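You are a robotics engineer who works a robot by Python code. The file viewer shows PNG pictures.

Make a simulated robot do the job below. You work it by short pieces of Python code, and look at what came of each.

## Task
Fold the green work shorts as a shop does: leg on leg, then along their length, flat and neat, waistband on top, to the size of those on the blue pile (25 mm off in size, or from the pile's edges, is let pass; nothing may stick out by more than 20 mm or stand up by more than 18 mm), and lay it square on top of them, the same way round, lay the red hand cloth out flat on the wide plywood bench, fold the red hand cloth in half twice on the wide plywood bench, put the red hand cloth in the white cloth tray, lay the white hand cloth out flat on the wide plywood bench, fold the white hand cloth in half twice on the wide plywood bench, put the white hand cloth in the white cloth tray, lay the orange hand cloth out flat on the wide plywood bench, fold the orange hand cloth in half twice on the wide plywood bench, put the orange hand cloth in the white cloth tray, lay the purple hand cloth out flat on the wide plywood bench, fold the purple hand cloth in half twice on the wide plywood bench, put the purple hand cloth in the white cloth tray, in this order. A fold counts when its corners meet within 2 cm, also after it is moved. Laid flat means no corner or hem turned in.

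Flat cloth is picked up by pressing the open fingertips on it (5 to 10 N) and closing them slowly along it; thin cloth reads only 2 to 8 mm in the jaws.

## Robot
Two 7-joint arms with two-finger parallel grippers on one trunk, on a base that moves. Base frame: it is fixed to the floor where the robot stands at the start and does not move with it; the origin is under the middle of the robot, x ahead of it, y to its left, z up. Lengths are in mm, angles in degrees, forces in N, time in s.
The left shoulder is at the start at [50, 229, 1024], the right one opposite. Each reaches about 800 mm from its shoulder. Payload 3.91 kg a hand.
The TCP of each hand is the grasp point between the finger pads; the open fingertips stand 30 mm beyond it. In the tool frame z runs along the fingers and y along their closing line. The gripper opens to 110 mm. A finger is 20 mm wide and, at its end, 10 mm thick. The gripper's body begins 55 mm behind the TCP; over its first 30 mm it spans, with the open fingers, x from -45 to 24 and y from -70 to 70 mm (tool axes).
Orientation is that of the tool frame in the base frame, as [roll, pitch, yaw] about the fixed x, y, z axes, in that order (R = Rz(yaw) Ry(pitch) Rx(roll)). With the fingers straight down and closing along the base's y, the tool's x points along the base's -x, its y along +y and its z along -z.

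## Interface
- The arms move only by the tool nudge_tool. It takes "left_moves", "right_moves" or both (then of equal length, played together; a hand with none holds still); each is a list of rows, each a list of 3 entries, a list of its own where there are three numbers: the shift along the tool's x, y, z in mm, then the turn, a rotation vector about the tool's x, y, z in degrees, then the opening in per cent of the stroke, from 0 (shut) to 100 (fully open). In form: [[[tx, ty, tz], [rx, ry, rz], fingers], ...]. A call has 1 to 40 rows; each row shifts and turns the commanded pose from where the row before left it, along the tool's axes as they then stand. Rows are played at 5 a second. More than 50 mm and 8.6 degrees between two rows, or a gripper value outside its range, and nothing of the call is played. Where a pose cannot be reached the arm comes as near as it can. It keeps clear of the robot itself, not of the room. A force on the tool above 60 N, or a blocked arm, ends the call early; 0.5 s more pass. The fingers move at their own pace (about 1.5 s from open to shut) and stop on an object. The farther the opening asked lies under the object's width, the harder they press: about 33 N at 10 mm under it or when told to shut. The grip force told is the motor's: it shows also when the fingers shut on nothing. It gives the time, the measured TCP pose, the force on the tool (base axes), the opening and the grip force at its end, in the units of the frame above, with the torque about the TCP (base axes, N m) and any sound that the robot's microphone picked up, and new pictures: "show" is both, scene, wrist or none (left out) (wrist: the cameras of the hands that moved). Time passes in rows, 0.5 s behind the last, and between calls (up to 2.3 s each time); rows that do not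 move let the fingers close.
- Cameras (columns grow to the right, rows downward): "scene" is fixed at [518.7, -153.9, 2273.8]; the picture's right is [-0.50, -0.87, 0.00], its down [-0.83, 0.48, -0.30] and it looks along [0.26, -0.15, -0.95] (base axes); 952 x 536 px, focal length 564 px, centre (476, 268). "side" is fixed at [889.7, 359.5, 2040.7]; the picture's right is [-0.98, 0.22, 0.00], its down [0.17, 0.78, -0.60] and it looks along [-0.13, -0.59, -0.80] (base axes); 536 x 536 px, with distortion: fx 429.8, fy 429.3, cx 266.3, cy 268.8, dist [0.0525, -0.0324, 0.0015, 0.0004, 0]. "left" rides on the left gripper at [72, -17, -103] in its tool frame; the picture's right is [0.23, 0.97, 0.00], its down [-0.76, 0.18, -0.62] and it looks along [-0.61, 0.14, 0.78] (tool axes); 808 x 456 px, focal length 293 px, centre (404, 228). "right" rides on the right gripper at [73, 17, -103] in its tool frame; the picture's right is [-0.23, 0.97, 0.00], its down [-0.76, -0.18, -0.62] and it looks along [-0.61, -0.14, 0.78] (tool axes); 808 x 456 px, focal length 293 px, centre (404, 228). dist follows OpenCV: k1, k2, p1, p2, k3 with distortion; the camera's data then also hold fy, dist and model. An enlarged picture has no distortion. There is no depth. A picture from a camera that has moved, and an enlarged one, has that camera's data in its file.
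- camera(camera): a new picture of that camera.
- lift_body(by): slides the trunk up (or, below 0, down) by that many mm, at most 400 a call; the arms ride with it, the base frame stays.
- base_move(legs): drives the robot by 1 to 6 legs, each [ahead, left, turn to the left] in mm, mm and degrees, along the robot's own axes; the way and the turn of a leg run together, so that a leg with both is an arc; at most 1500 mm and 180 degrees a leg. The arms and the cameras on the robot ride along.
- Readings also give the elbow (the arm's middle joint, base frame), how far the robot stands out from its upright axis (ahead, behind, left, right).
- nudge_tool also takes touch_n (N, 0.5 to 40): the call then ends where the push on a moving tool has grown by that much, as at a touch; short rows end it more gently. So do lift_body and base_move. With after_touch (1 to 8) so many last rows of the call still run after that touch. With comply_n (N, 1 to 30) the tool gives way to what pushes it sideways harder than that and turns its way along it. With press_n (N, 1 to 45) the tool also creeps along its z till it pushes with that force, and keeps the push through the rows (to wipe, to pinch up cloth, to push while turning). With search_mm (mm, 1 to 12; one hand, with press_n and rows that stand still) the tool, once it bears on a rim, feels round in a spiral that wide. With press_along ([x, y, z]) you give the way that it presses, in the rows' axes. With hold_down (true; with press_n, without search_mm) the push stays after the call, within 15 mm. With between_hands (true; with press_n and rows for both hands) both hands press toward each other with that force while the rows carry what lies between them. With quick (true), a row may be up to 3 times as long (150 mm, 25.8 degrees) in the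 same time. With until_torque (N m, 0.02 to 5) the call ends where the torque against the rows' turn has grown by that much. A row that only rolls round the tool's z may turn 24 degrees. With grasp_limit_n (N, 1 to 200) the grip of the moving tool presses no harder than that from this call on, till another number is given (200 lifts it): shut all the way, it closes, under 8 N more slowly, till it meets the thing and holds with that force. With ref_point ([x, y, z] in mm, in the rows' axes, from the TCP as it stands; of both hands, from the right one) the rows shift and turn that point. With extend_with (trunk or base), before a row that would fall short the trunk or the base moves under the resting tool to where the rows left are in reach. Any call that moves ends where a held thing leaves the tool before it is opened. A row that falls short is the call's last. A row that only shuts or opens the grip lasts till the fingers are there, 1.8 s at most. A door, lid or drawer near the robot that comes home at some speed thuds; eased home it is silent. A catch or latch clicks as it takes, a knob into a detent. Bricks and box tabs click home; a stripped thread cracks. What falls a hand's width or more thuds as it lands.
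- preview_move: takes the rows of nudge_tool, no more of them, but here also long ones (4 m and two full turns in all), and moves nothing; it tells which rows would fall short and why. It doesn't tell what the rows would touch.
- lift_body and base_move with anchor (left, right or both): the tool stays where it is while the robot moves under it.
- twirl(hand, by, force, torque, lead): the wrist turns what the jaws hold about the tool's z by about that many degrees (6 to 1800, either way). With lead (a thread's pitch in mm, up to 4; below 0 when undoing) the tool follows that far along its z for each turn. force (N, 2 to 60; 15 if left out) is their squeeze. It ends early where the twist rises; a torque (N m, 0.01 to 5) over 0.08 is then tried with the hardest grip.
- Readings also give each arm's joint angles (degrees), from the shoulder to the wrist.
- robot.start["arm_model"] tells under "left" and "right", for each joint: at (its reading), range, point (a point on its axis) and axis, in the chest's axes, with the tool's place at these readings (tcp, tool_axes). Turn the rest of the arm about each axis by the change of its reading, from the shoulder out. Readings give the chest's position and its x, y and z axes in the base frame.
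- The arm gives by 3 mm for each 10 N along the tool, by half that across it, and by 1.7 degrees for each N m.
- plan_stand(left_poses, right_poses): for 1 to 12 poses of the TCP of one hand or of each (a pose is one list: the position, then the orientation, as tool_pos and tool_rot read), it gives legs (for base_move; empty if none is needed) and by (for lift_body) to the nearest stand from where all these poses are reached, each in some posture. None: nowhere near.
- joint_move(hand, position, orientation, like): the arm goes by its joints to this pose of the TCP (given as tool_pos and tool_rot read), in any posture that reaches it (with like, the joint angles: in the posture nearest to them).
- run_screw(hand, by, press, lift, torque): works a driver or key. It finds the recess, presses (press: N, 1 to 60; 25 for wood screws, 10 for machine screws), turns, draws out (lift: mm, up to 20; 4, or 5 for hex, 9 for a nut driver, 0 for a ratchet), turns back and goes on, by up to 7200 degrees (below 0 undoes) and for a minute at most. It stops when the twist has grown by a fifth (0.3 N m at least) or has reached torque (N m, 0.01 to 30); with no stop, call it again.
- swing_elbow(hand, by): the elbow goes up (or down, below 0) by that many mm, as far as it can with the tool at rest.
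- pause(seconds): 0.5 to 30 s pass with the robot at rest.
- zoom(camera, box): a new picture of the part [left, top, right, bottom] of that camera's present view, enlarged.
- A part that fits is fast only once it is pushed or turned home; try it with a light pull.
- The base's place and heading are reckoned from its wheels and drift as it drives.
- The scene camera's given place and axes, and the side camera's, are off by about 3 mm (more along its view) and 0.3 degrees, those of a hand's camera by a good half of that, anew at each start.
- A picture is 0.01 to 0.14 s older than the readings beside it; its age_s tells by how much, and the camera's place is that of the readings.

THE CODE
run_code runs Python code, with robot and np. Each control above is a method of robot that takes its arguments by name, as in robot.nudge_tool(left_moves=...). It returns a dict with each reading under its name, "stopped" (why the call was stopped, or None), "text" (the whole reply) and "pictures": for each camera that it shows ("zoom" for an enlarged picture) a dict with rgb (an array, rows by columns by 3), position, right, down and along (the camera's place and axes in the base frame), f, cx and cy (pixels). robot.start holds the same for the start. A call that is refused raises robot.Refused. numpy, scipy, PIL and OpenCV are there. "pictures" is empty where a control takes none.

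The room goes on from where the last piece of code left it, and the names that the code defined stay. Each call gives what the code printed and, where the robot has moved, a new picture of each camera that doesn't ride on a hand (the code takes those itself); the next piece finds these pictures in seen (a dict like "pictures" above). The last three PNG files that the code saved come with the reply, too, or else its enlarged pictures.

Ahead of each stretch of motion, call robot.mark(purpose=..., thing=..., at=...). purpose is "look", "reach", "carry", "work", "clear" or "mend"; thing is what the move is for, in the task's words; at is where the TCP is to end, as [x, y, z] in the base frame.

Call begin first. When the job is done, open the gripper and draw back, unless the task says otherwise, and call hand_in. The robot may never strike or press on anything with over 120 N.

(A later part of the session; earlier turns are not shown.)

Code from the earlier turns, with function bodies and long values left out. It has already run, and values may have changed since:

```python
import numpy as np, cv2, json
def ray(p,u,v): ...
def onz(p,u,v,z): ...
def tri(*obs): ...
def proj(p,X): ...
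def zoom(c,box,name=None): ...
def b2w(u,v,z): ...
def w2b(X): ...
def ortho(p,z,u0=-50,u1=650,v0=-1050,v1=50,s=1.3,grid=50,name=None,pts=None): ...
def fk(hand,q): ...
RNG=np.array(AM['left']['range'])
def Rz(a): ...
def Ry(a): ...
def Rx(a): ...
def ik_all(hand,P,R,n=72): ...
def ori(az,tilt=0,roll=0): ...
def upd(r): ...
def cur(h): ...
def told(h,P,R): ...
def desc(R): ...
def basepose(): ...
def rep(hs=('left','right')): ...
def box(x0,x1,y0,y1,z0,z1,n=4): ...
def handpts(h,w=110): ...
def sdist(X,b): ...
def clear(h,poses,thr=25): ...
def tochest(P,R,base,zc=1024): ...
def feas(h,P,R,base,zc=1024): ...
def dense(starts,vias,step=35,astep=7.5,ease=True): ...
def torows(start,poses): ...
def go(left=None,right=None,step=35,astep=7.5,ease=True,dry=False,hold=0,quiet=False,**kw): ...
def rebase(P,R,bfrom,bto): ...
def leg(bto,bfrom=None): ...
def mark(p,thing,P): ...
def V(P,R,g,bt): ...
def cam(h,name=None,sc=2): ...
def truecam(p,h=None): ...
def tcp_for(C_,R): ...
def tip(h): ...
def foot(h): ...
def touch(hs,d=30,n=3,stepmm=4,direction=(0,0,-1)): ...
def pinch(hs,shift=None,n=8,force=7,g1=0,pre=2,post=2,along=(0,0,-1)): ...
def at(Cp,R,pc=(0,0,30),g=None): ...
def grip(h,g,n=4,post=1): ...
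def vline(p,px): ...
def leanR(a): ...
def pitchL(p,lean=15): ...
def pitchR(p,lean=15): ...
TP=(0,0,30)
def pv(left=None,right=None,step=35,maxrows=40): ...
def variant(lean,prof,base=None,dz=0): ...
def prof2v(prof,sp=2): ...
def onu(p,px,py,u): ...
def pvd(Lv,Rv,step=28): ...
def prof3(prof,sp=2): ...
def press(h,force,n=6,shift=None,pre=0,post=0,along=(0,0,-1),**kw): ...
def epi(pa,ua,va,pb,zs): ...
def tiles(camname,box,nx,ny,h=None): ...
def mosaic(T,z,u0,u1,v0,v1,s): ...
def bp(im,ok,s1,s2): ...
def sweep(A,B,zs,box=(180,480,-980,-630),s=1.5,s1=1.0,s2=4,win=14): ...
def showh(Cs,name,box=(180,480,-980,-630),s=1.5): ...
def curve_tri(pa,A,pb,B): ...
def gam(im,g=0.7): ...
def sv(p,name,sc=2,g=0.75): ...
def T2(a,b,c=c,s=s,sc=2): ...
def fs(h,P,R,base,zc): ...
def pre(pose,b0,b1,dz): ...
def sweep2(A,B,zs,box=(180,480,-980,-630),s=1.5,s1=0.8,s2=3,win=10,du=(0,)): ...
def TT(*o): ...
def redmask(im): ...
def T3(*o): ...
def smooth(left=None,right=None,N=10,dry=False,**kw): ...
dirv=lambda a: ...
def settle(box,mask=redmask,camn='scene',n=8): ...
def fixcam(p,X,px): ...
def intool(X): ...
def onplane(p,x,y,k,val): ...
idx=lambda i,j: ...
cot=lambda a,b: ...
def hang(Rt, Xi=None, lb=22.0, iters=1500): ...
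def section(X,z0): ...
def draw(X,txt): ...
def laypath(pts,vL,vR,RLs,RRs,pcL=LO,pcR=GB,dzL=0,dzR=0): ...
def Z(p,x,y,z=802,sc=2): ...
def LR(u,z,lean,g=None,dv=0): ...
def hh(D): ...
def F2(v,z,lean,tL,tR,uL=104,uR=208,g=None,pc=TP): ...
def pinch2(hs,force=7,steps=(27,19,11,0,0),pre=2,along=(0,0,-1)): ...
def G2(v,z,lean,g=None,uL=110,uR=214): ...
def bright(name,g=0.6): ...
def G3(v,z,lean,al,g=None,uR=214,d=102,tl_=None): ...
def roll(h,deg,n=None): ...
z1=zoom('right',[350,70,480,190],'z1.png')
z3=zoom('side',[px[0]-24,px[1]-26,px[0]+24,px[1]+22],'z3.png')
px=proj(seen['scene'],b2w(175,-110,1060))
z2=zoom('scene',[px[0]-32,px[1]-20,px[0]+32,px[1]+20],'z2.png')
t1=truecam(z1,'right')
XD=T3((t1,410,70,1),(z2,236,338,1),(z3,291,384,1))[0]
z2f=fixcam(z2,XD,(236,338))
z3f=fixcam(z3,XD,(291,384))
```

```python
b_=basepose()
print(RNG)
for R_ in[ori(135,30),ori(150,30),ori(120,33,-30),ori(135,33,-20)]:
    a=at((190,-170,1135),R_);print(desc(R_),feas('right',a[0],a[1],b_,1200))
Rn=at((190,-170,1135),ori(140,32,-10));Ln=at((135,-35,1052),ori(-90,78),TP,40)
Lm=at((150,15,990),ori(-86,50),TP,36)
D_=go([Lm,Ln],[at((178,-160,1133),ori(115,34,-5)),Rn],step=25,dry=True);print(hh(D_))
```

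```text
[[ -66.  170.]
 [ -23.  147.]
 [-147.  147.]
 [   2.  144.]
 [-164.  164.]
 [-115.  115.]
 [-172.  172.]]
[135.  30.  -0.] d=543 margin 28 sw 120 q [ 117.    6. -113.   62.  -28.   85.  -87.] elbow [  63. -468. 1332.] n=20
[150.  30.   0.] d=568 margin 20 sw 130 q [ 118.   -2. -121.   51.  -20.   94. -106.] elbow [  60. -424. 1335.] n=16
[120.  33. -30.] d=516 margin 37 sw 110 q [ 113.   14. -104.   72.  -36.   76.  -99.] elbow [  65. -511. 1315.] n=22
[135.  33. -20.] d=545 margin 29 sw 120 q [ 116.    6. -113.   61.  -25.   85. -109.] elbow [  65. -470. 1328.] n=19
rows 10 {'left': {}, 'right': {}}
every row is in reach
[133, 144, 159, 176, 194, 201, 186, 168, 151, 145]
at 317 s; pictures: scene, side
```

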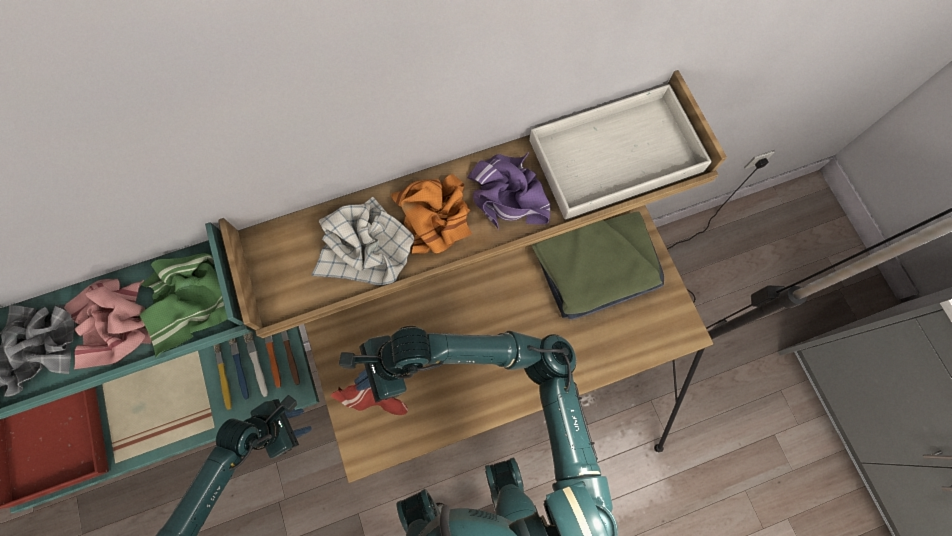

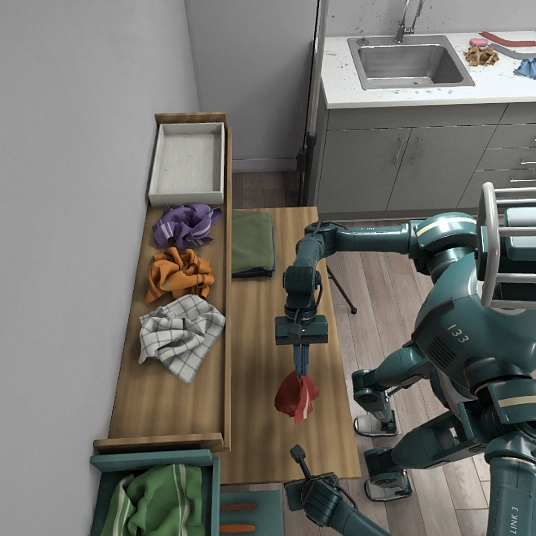

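```python
Rn=at((185,-170,1135),ori(146,34,0));Ln=at((140,-40,1050),ori(-90,78),TP,40)
Rm=at((175,-160,1133),ori(118,35,0))
D_=go([Lm,Ln],[Rm,Rn],step=25,astep=6,dry=True)
mark('mend','red hand cloth',Ln[0])
go([Lm,Ln],[Rm,Rn],step=25,astep=6)
px=proj(seen['side'],b2w(140,-110,1040));zz=settle([px[0]-30,px[1]-30,px[0]+30,px[1]+30],camn='side')
pl=cam('left','l.png');bright('l.png',0.7)
z3=zoom('side',[px[0]-36,px[1]-44,px[0]+36,px[1]+28],'z3.png');bright('z3.png')
px=proj(seen['scene'],b2w(150,-120,1050));z2=zoom('scene',[px[0]-48,px[1]-30,px[0]+48,px[1]+30],'z2.png');bright('z2.png',0.7)
```

```text
rows 12 {'left': {}, 'right': {}}
every row is in reach
{"left joints allow a turn about the tool's z of": [70.0, -290.0], "right joints allow a turn about the tool's z of": [280.0, -90.0]}
t 320.2 stopped None base [-270.3 -228.8    0.6] chest z 1201.5
  left [ 140.8  -11.6 1057.2] [-90.3  77.9  -0.3] w 42.8 gf 0.1 F [-1.1  1.4 -1.1] q [  88.   74. -107.   99.   -8.   62. -104.] elb [-121.  294. 1192.]
  right [ 199.6 -179.6 1160.4] [145.5  34.   -0.1] w 2.4 gf 33.3 F [-0.4 -0.1 -0.4] q [ 93.   0. -68.  51. -66. 108. -84.] elb [  89. -437. 1225.]
[149.4 109.1] [149.3 110.7] [149.6 109.9] [149.6 109.9]
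at 321 s; pictures: scene, side, l.png, z3.png, z2.png
```

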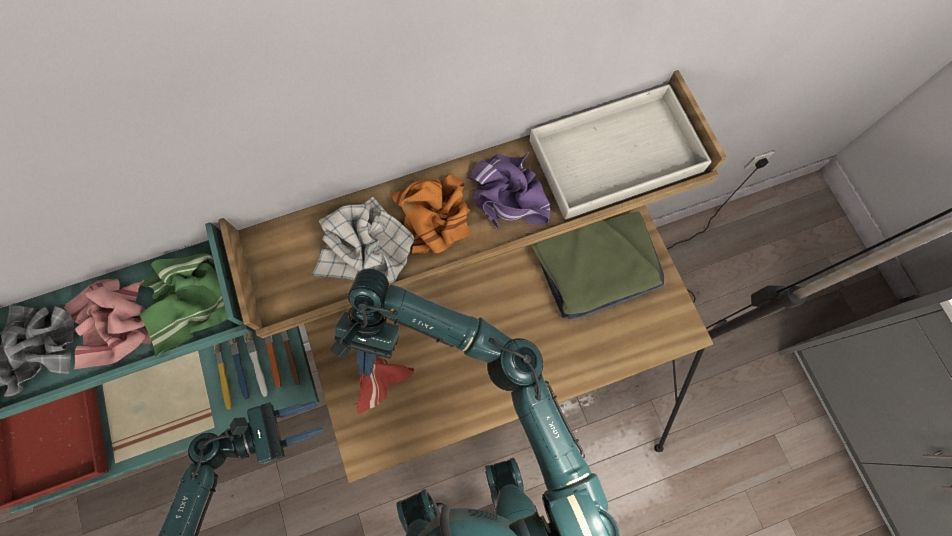

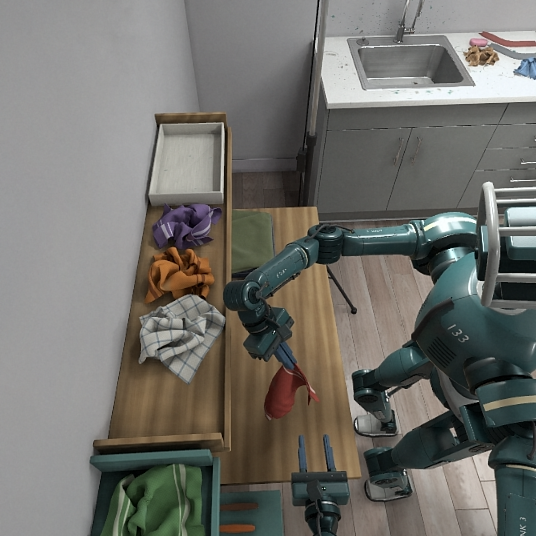

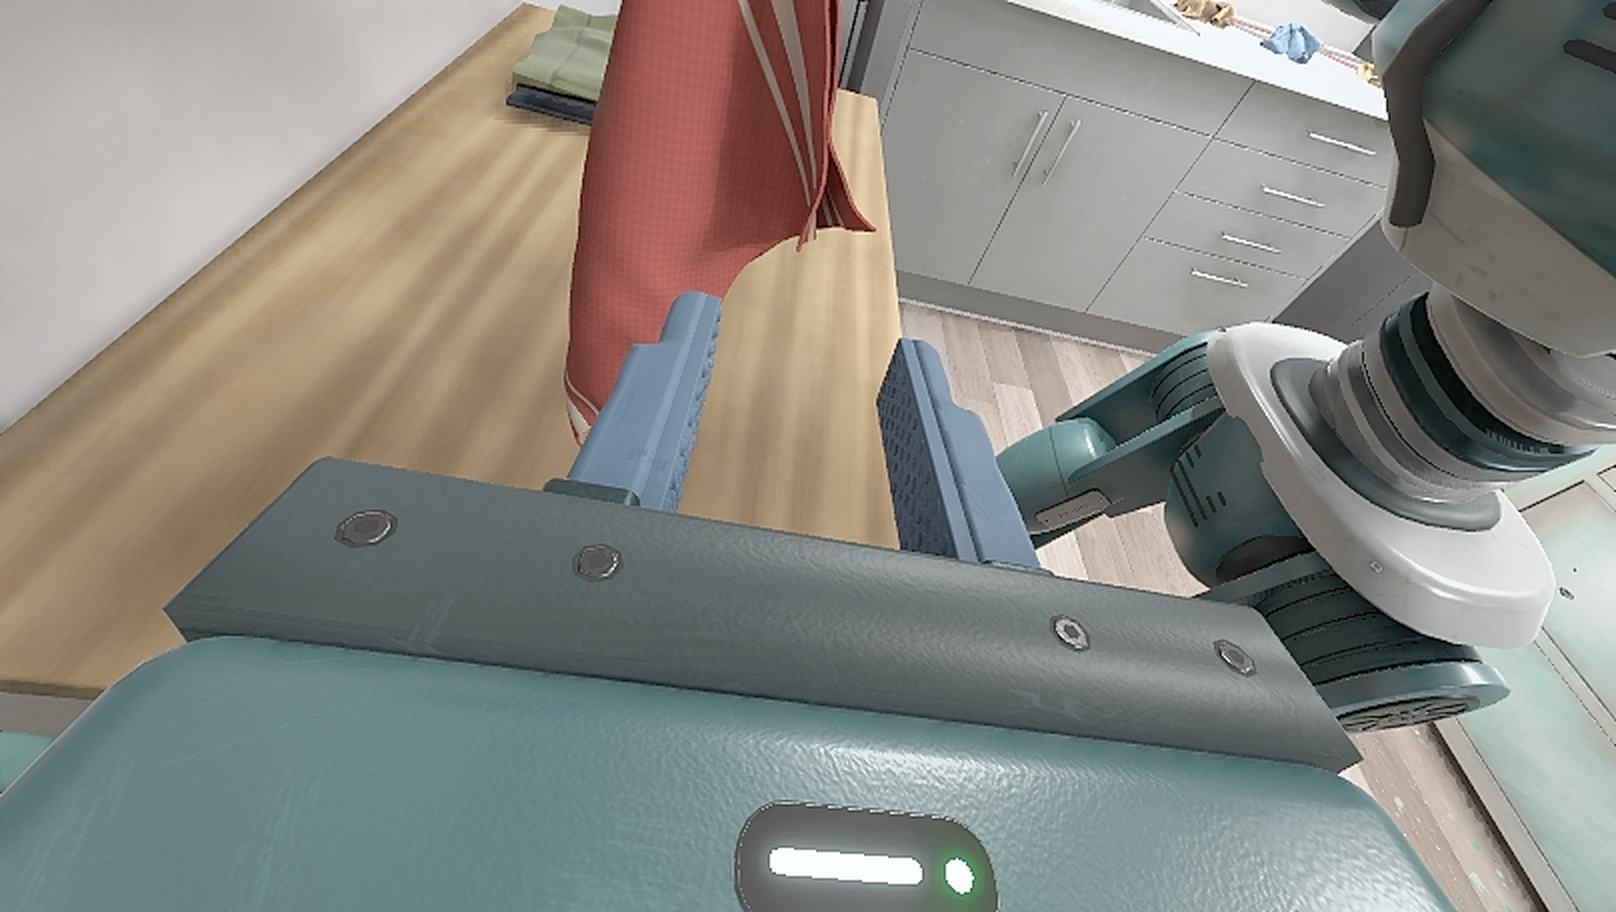

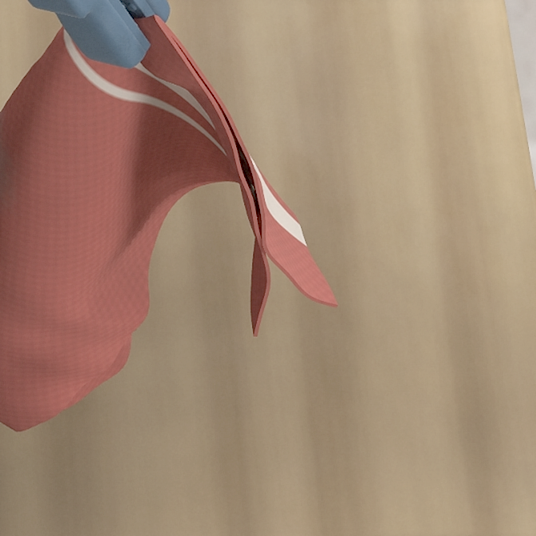

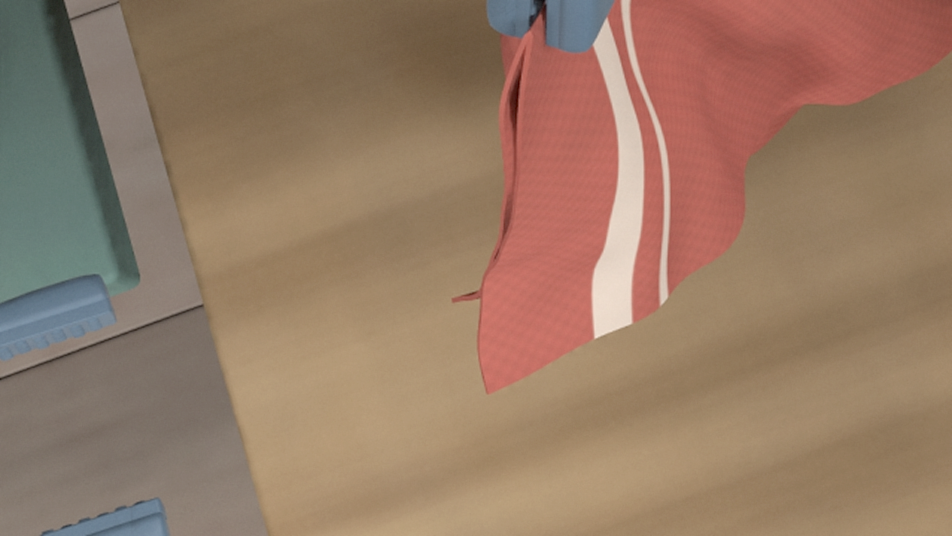

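```python
tl=truecam(pl,'left')
XC,e=T3((tl,799,250,2),(z2,452,299,1),(z3,255,336,1));print('C',XC,e,T3((z2,452,299,1),(z3,255,336,1)),T3((tl,799,250,2),(z2,452,299,1)))
XD,e=T3((tl,875,231,2),(z2,487,393,1),(z3,338,306,1));print('D',XD,e,T3((z2,487,393,1),(z3,338,306,1)),T3((tl,875,231,2),(z2,487,393,1)))
print('D stripe',T3((z2,594,339,1),(z3,307,247,1)))
print('Q',T3((tl,829,140,2),(z2,490,270,1),(z3,262,245,1)))
# where do the left fingertips appear?
P_,R_=cur('left')
for s_ in(1,-1):
    X=P_+R_@[0,s_*26.4,30];print(X.round(1),proj(z2,b2w(*X)).round(),proj(tl,b2w(*X))*2)
z5=zoom('side',[280,395,350,465],'z5.png');bright('z5.png')
for s_ in(1,-1):
    X=P_+R_@[10,s_*21.4,30];print(proj(z5,b2w(*X)).round())
```

```text
C [ 144.8 -109.5 1037.4] [0.9, 2.0, 1.3] (array([ 145.3, -109.6, 1036.4]), [1.6, 1.6]) (array([ 145.2, -110.2, 1037.4]), [1.4, 1.4])
D [ 119.9 -113.4 1048.9] [0.1, 1.7, 1.7] (array([ 119.9, -113.4, 1049.3]), [1.7, 1.7]) (array([ 120.7, -113.8, 1048.8]), [0.8, 0.8])
D stripe (array([ 125.1, -138.4, 1034. ]), [1.5, 1.5])
Q (array([ 143.3, -125.9, 1069.1]), [1.6, 2.4, 0.8])
[ 114.3  -40.8 1051.1] [193. 534.] [905.9 374.6]
[ 167.1  -41.  1050.8] [134. 315.] [704.5 332.3]
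[335. 281.]
[187. 288.]
at 321 s; pictures: z5.png
```

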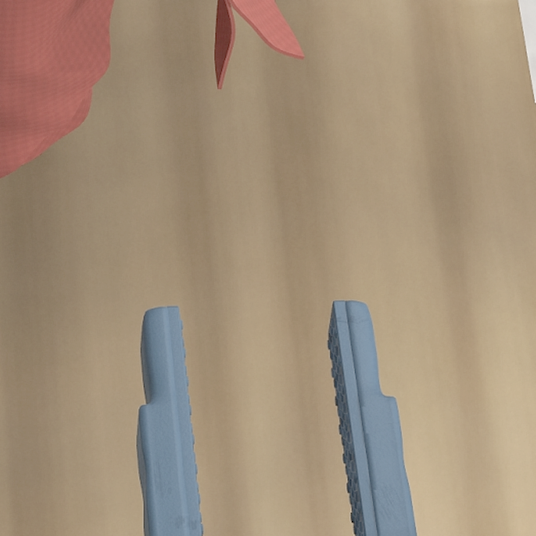

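```python
Lg=at((138,-138,1046),ori(-90,80),TP,50)
Lp=at((138,-80,1047),ori(-90,80),TP,50)
go([Lp,Lg],None,step=[18,18])
pl=cam('left','l.png');bright('l.png',0.7)
px=proj(seen['side'],b2w(140,-120,1045));z3=zoom('side',[px[0]-30,px[1]-30,px[0]+30,px[1]+30],'z3.png');bright('z3.png')
px=proj(seen['scene'],b2w(140,-120,1050));z2=zoom('scene',[px[0]-40,px[1]-25,px[0]+40,px[1]+25],'z2.png');bright('z2.png',0.7)
```

```text
{"left joints allow a turn about the tool's z of": [110.0, -300.0]}
t 322.8 stopped None base [-270.4 -228.8    0.6] chest z 1200.6
  left [ 138.2 -108.4 1050.4] [-89.8  80.1   0.2] w 54.8 gf 0.1 F [-0.5  1.3 -1.1] q [  85.   65. -106.  108.   -4.   45. -107.] elb [ -78.  275. 1183.]
at 323 s; pictures: scene, side, l.png, z3.png, z2.png
```

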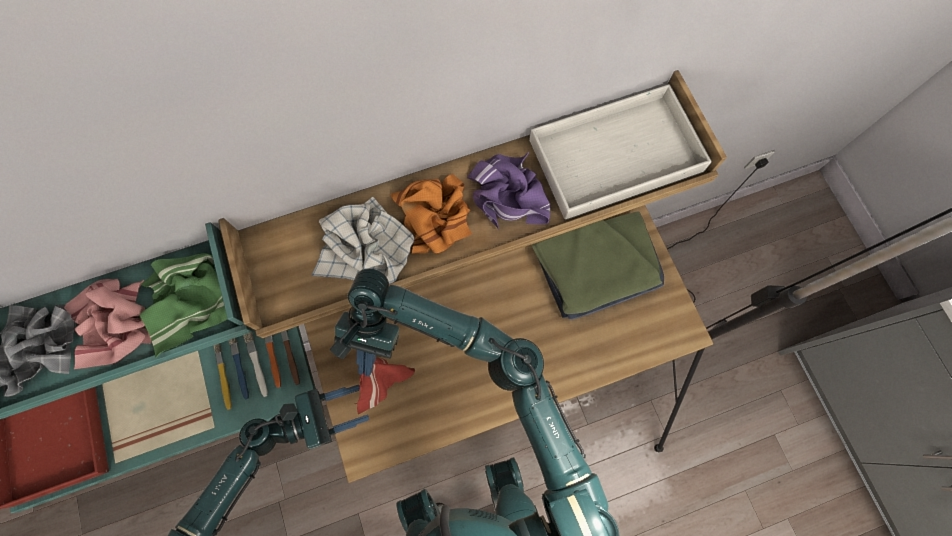

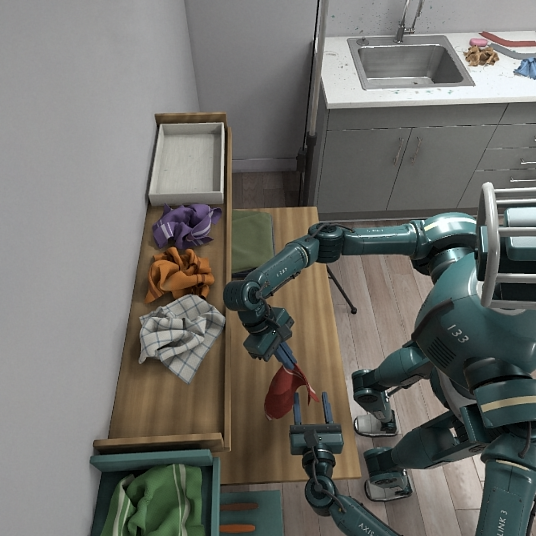

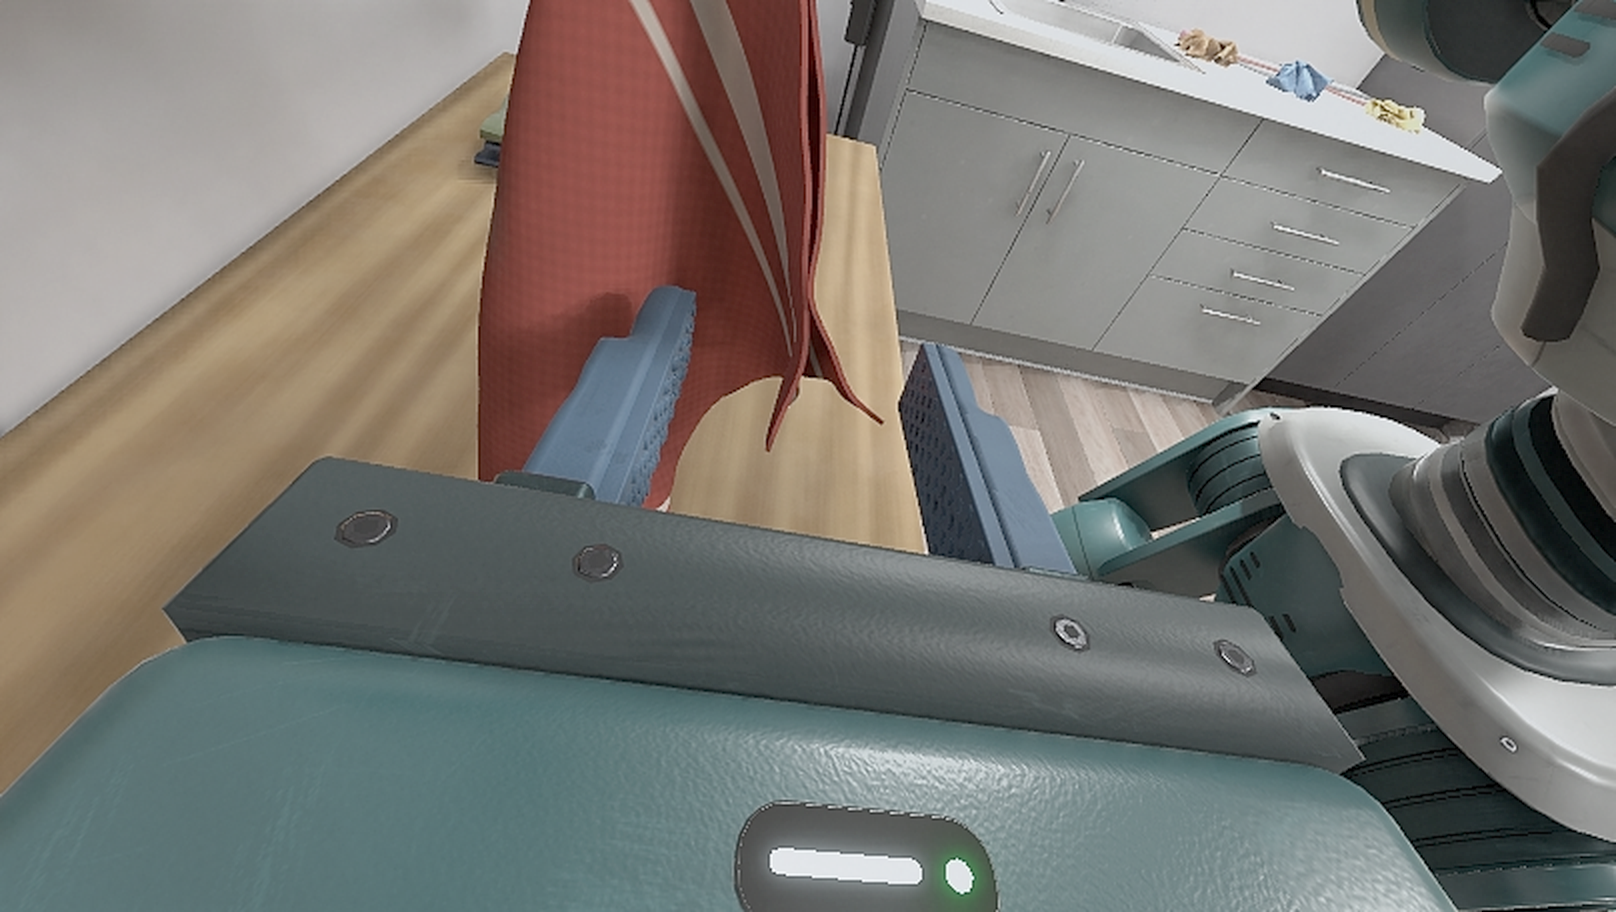

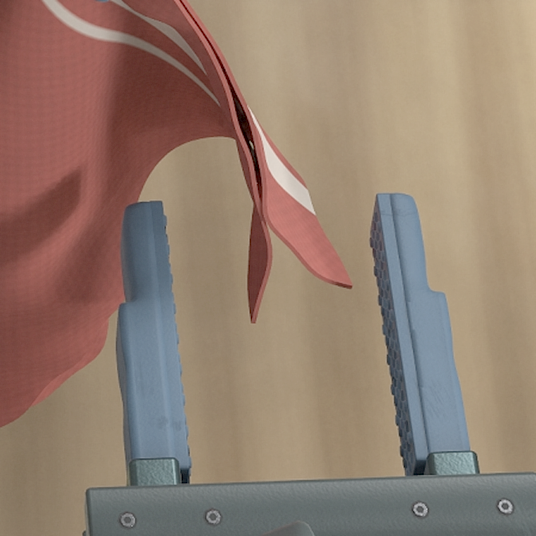

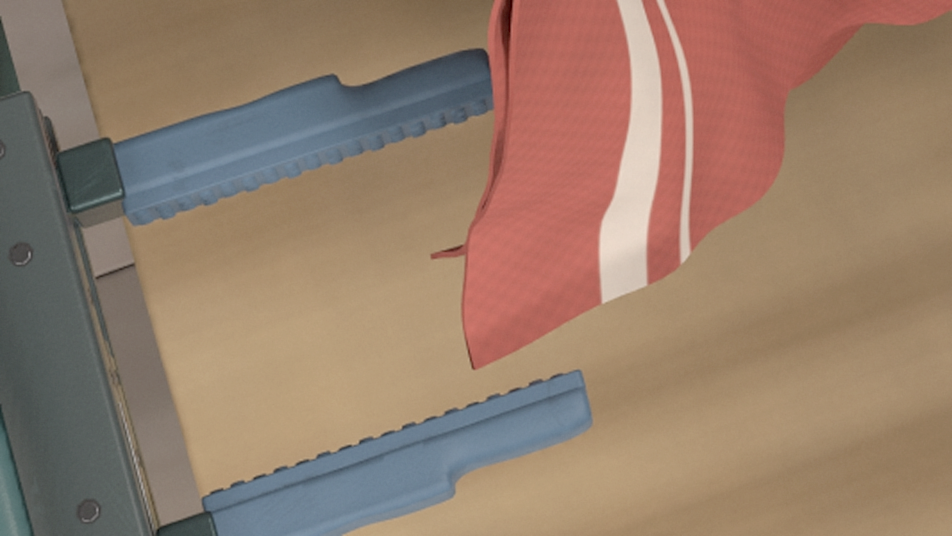

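```python
r_=grip('left',0,n=5,post=2);rep(['left'])
pl=cam('left','l.png');bright('l.png',0.7)
px=proj(seen['side'],b2w(140,-120,1045));z3=zoom('side',[px[0]-30,px[1]-30,px[0]+30,px[1]+30],'z3.png');bright('z3.png')
px=proj(seen['scene'],b2w(140,-120,1050));z2=zoom('scene',[px[0]-40,px[1]-25,px[0]+40,px[1]+25],'z2.png');bright('z2.png',0.7)
```

```text
t 330.1 stopped None base [-270.3 -228.8    0.6] chest z 1200.6
  left [ 138.4 -108.3 1050.3] [-89.8  80.1   0.2] w 3.1 gf 4.5 F [-0.6  1.3 -1. ] q [  85.   65. -106.  108.   -4.   45. -107.] elb [ -78.  275. 1182.]
at 330 s; pictures: scene, side, l.png, z3.png, z2.png
```

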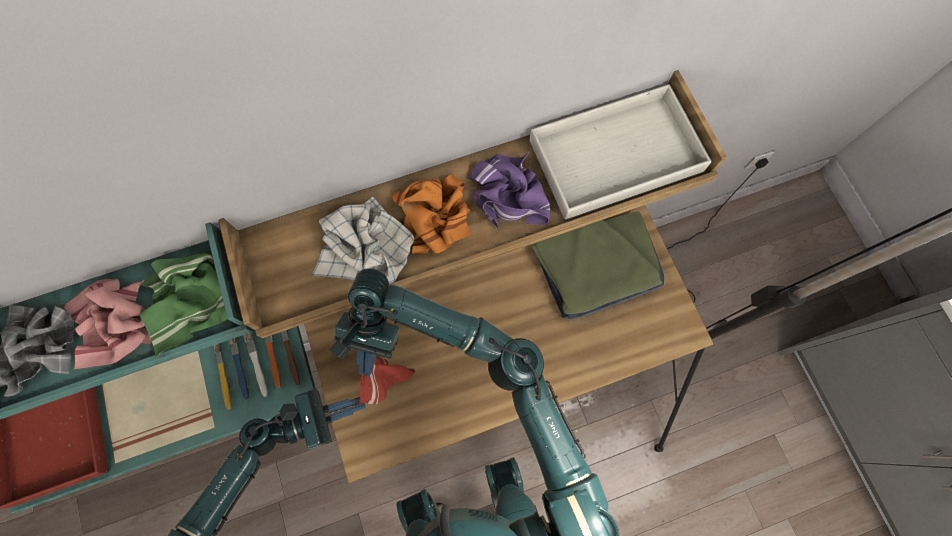

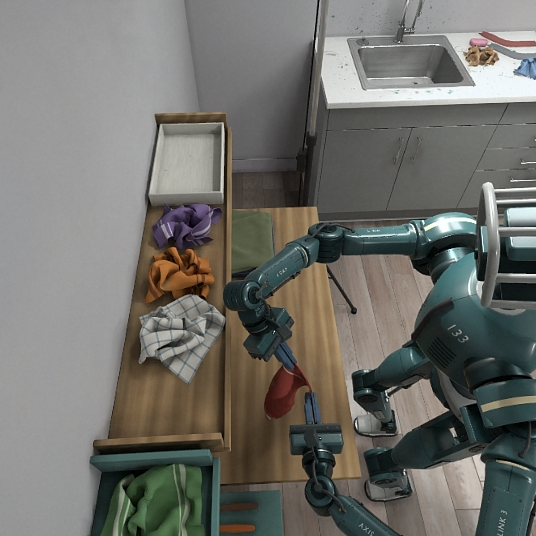

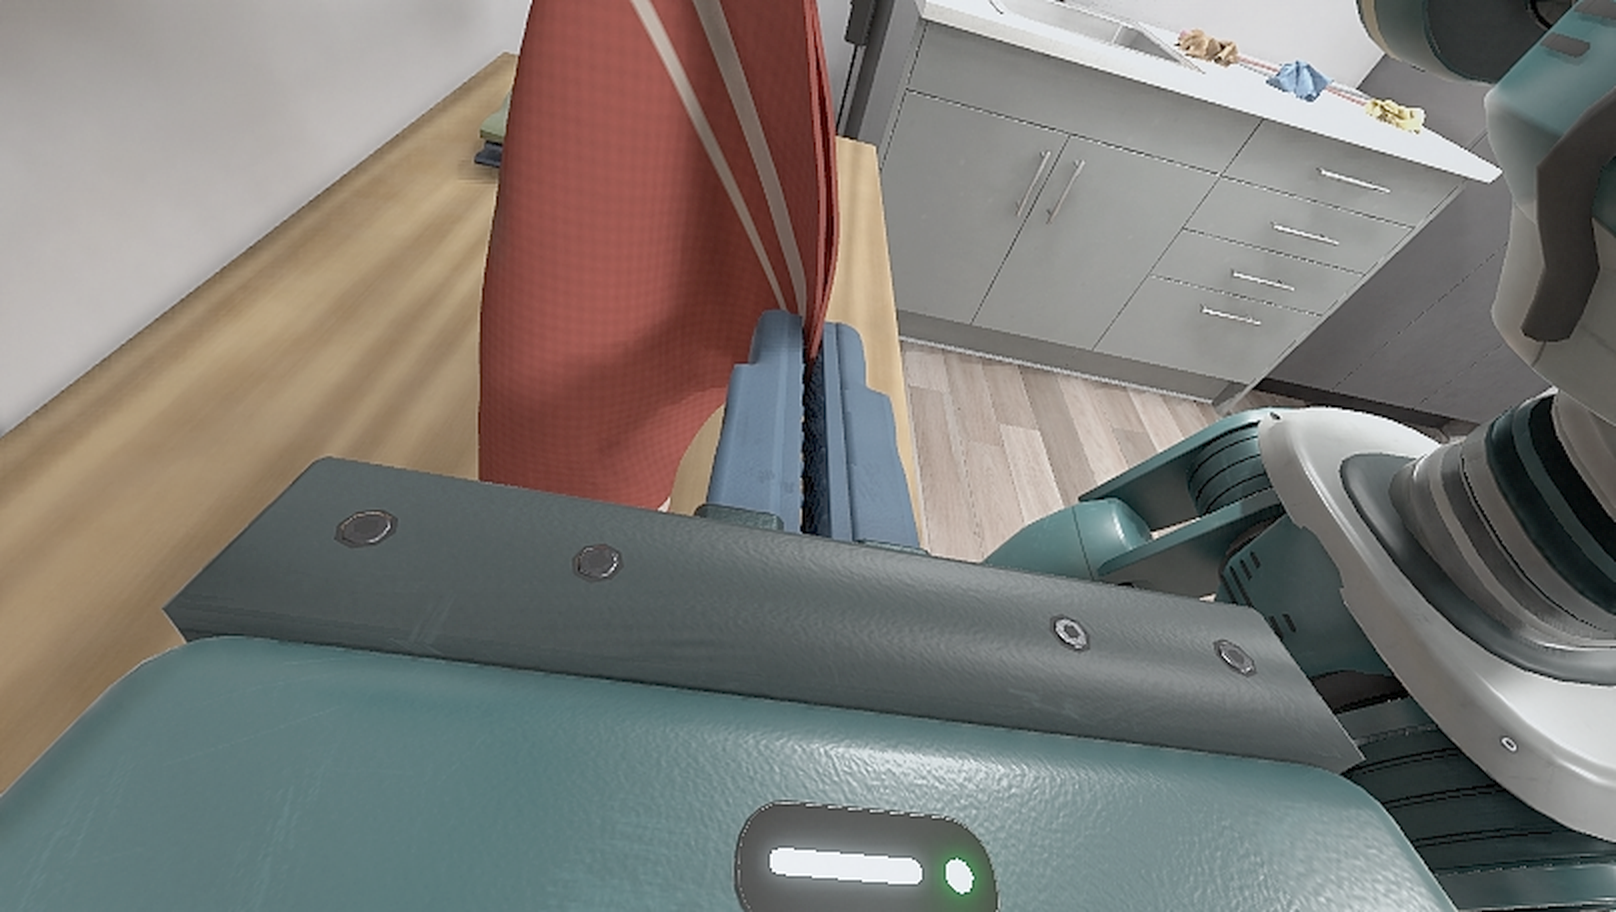

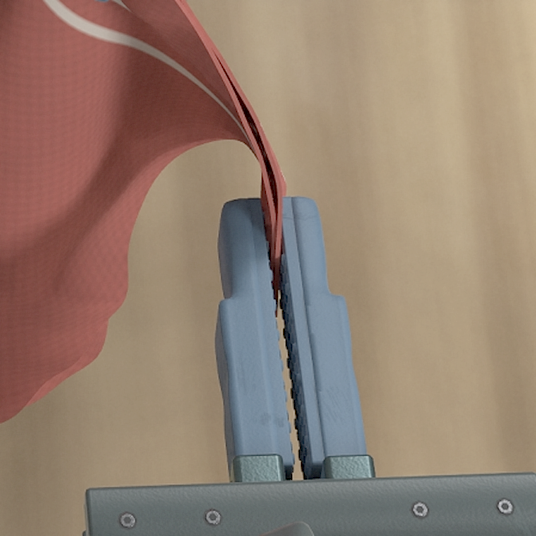

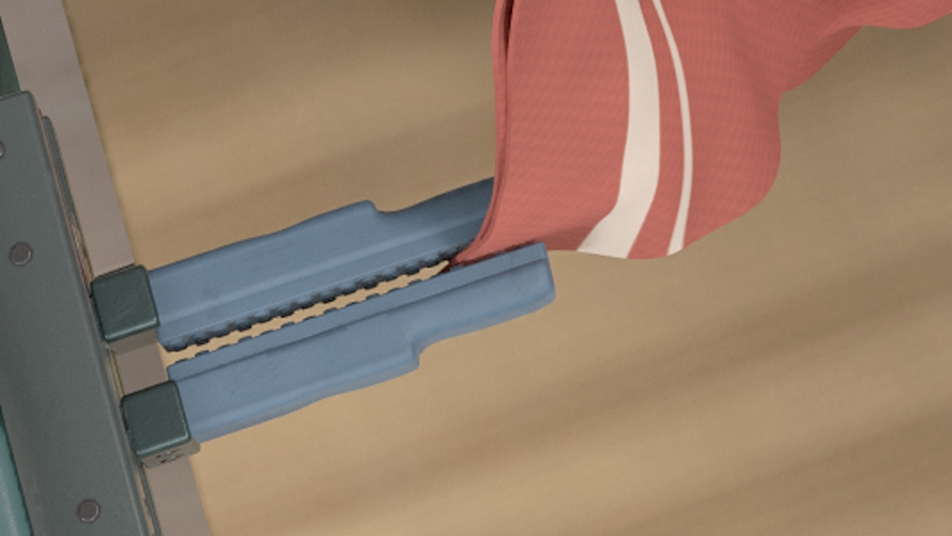

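```python
r_=grip('left',0,n=1,post=1);rep(['left'])
Lv=[at((112,-160,1075),ori(-90,58)),at((85,-195,1105),ori(-90,35))]
Rv=[at((140,-238,1128),ori(118,42)),at((85,-303,1107),ori(90,55))]
D_=go(Lv,Rv,step=22,astep=6,dry=True);print(hh(D_))
print([int(np.linalg.norm(a[0]+a[1]@TP-b[0]-b[1]@TP)) for a,b in zip(D_['left'],D_['right'])])
```

```text
t 330.6 stopped None base [-270.3 -228.8    0.6] chest z 1200.6
  left [ 138.4 -108.3 1050.3] [-89.8  80.1   0.2] w 3.1 gf 4.7 F [-0.6  1.3 -1.1] q [  85.   65. -106.  108.   -4.   45. -107.] elb [ -78.  275. 1182.]
rows 12 {'left': {}, 'right': {}}
every row is in reach
[92, 89, 86, 84, 83, 83, 83, 85, 86, 89, 92, 94]
[105, 102, 100, 98, 98, 98, 99, 100, 101, 103, 106, 108]
at 331 s; pictures: scene, side
```

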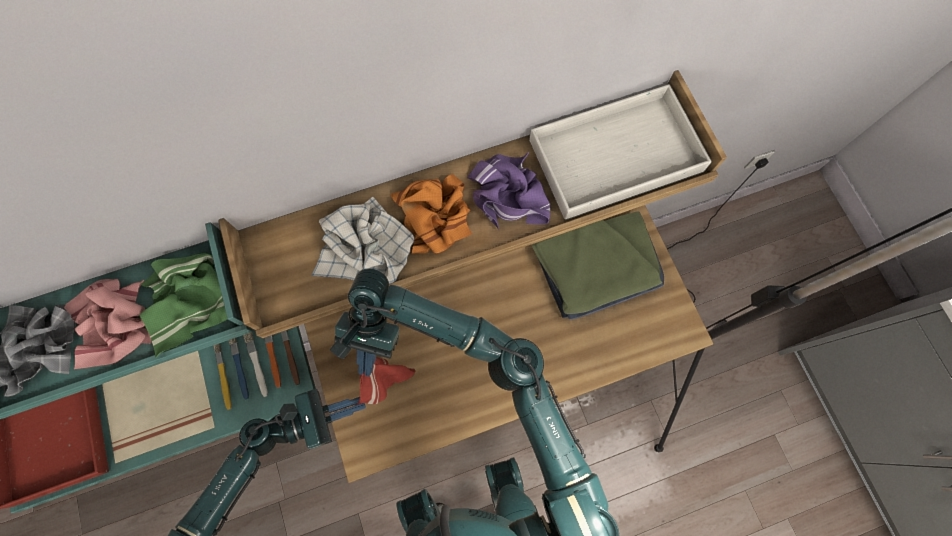

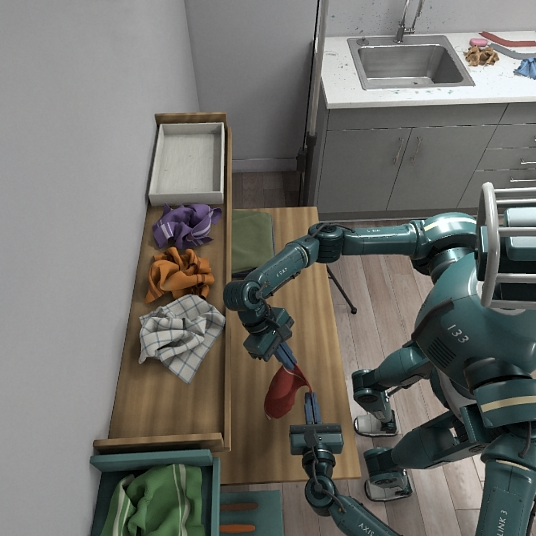

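```python
r_=grip('left',0,n=2,post=2);rep(['left'])
```

```text
t 331.5 stopped None base [-270.3 -228.8    0.6] chest z 1200.6
  left [ 138.4 -108.3 1050.3] [-89.8  80.1   0.2] w 3.1 gf 4.0 F [-0.7  1.3 -0.9] q [  85.   65. -106.  108.   -4.   45. -107.] elb [ -78.  275. 1182.]
at 332 s; pictures: scene, side
```

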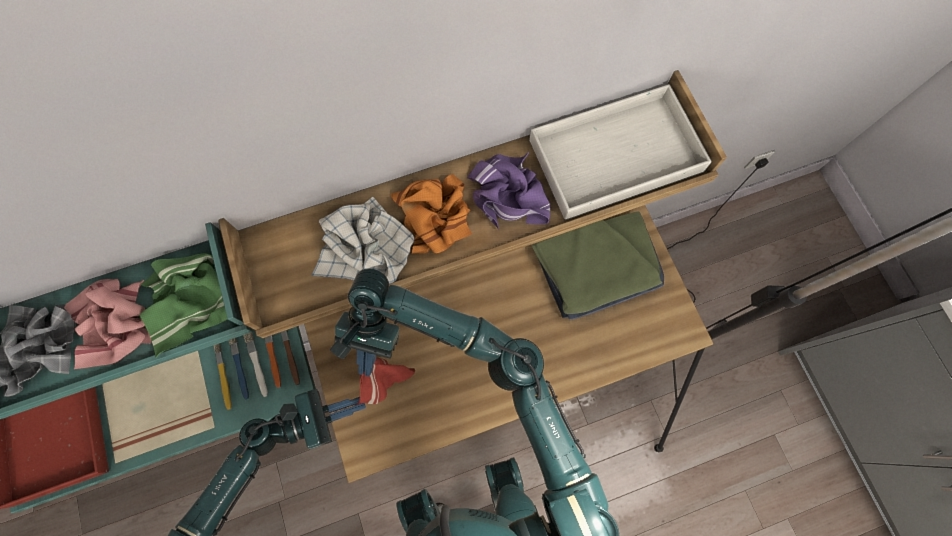

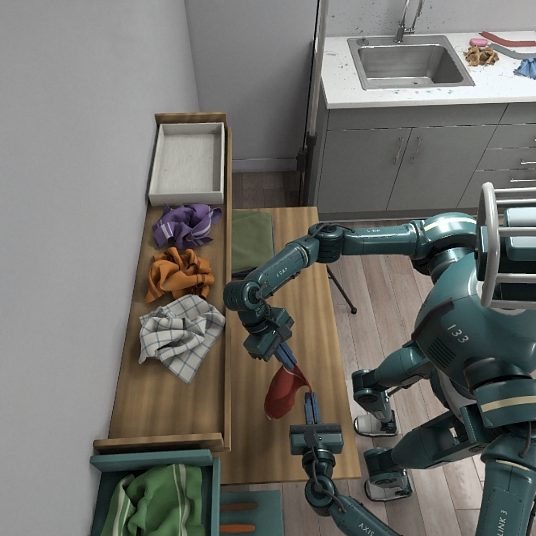

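```python
r_=upd(robot.nudge_tool(left_moves=[[[0,0,0],[0,0,0],0]],grasp_limit_n=200));rep(['left']);print(r_['text'][-400:])
```

```text
t 331.8 stopped None base [-270.3 -228.8    0.6] chest z 1200.6
  left [ 138.4 -108.3 1050.3] [-89.8  80.1   0.2] w 3.1 gf 4.8 F [-1.1  1.3 -1.3] q [  85.   65. -106.  108.   -4.   45. -107.] elb [ -78.  275. 1182.]
t angles: [93.8, 0.3, -69.9, 51.2, -64.1, 107.6, -83.9]
right_elbow: [603.9, -281.0, 1227.9]
left joints allow a turn about the tool's z of: [110.0, -300.0]
trunk travel left (down, up): [-421.0, 82.0]
robot x, y, heading: [286.3, -13.5, -9.3]
stands out: [620.0, 300.0, 570.0, 300.0]
chest position: [285.2, -12.9, 1200.6]
chest axes: [[0.9862, -0.1656, 0.0], [0.1656, 0.9862, 0.0], [0.0, 0.0, 1.0]]
at 332 s; pictures: scene, side
```

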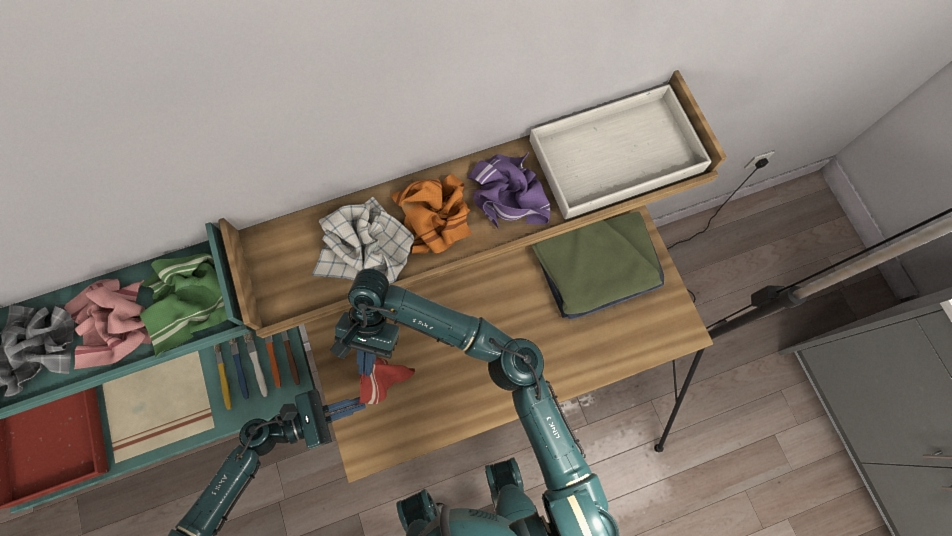

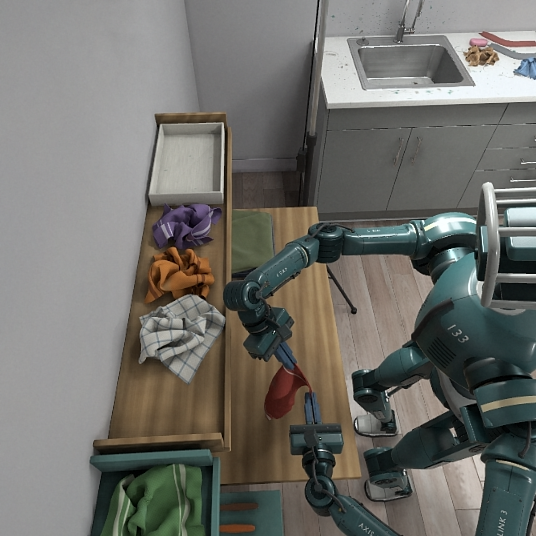

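```python
r_=upd(robot.nudge_tool(left_moves=[[[0,0,0],[0,0,0],12],[[0,0,0],[0,0,0],0],[[0,0,0],[0,0,0],0]]));rep(['left'])
px=proj(seen['side'],b2w(140,-120,1045));z3=zoom('side',[px[0]-30,px[1]-30,px[0]+30,px[1]+30],'z3.png');bright('z3.png')
px=proj(seen['scene'],b2w(140,-120,1050));z2=zoom('scene',[px[0]-40,px[1]-25,px[0]+40,px[1]+25],'z2.png');bright('z2.png',0.7)
```

```text
t 333.2 stopped None base [-270.3 -228.8    0.6] chest z 1200.6
  left [ 138.4 -108.3 1050.3] [-89.9  80.1   0.2] w 2.8 gf 32.8 F [-0.6  1.  -1.2] q [  85.   65. -106.  108.   -4.   45. -107.] elb [ -78.  275. 1182.]
at 333 s; pictures: scene, side, z3.png, z2.png
```

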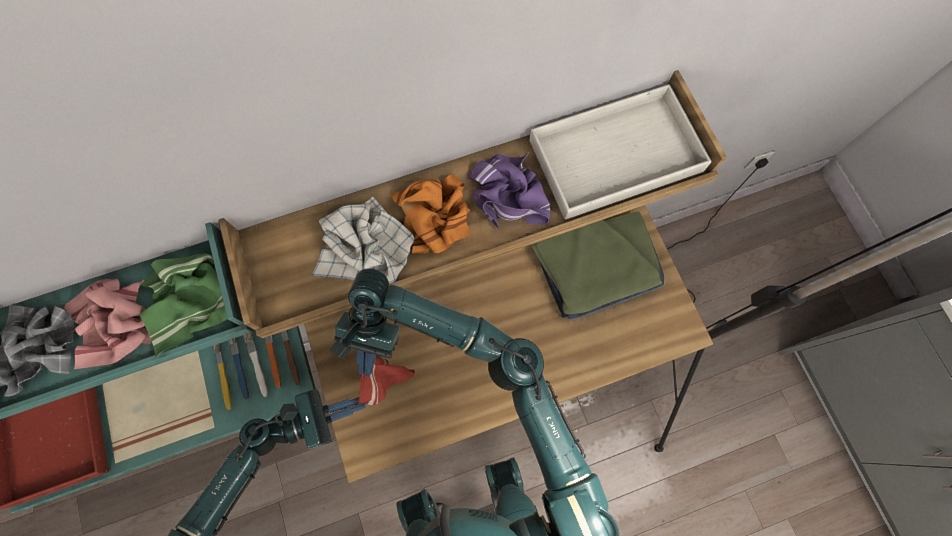

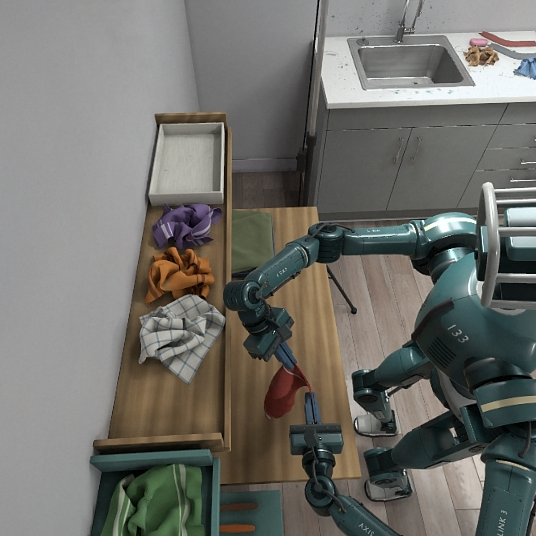

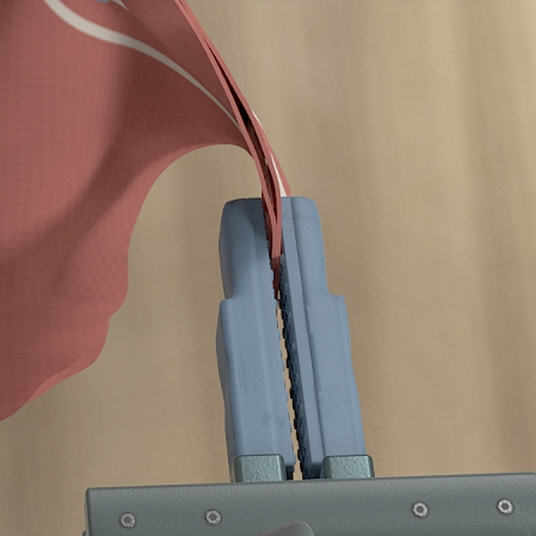

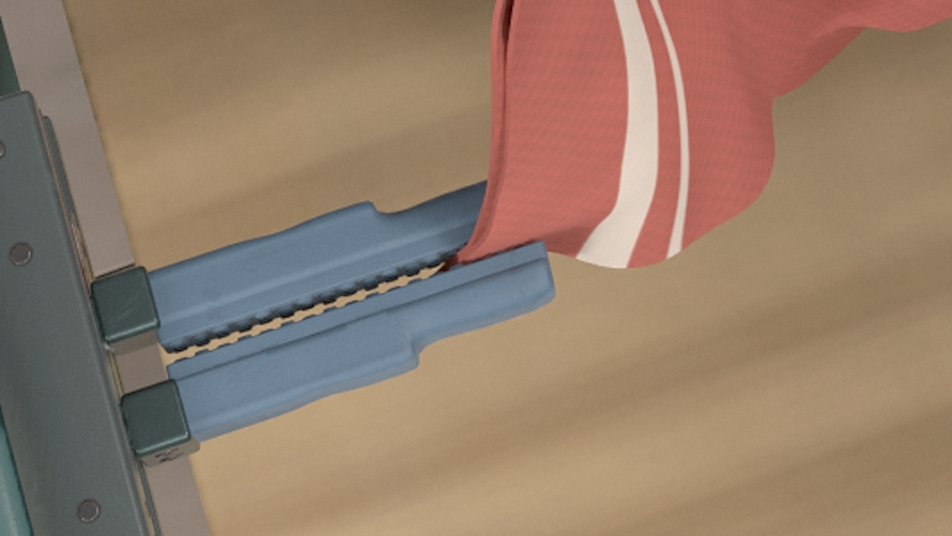

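```python
mark('work','red hand cloth',Lv[-1][0])
go(Lv,Rv,step=22,astep=6)
px=proj(seen['side'],b2w(85,-250,960));zz=settle([px[0]-50,px[1]-50,px[0]+50,px[1]+50],camn='side')
pl=cam('left','l.png');bright('l.png',0.7)
pr=cam('right','r.png');bright('r.png',0.7)
px=proj(seen['scene'],b2w(85,-250,960));z2=zoom('scene',[px[0]-80,px[1]-50,px[0]+80,px[1]+50],'z2.png');bright('z2.png',0.7)
```

```text
{"left joints allow a turn about the tool's z of": [150.0, -230.0], "right joints allow a turn about the tool's z of": [210.0, -140.0]}
t 336.0 stopped None base [-270.3 -228.8    0.6] chest z 1200.5
  left [  85.3 -178.9 1129.2] [-90.1  34.7  -0.4] w 2.8 gf 32.6 F [-0.5 -6.  -1.9] q [ 137.   42. -127.  123.  -41.   42.  -37.] elb [ -51.  198. 1369.]
  right [  84.5 -326.1 1124.9] [90.1 55.3 -0.3] w 2.3 gf 33.2 F [-0.3  6.6  1.4] q [ 67.  61. -57. 127. -65.  57. -31.] elb [ -63. -720. 1148.]
[236.2 255.2] [242.  246.8] [237.1 255.3] [237.4 254.1] [240.2 248.5] [240.3 248.4]
at 337 s; pictures: scene, side, l.png, r.png, z2.png
```

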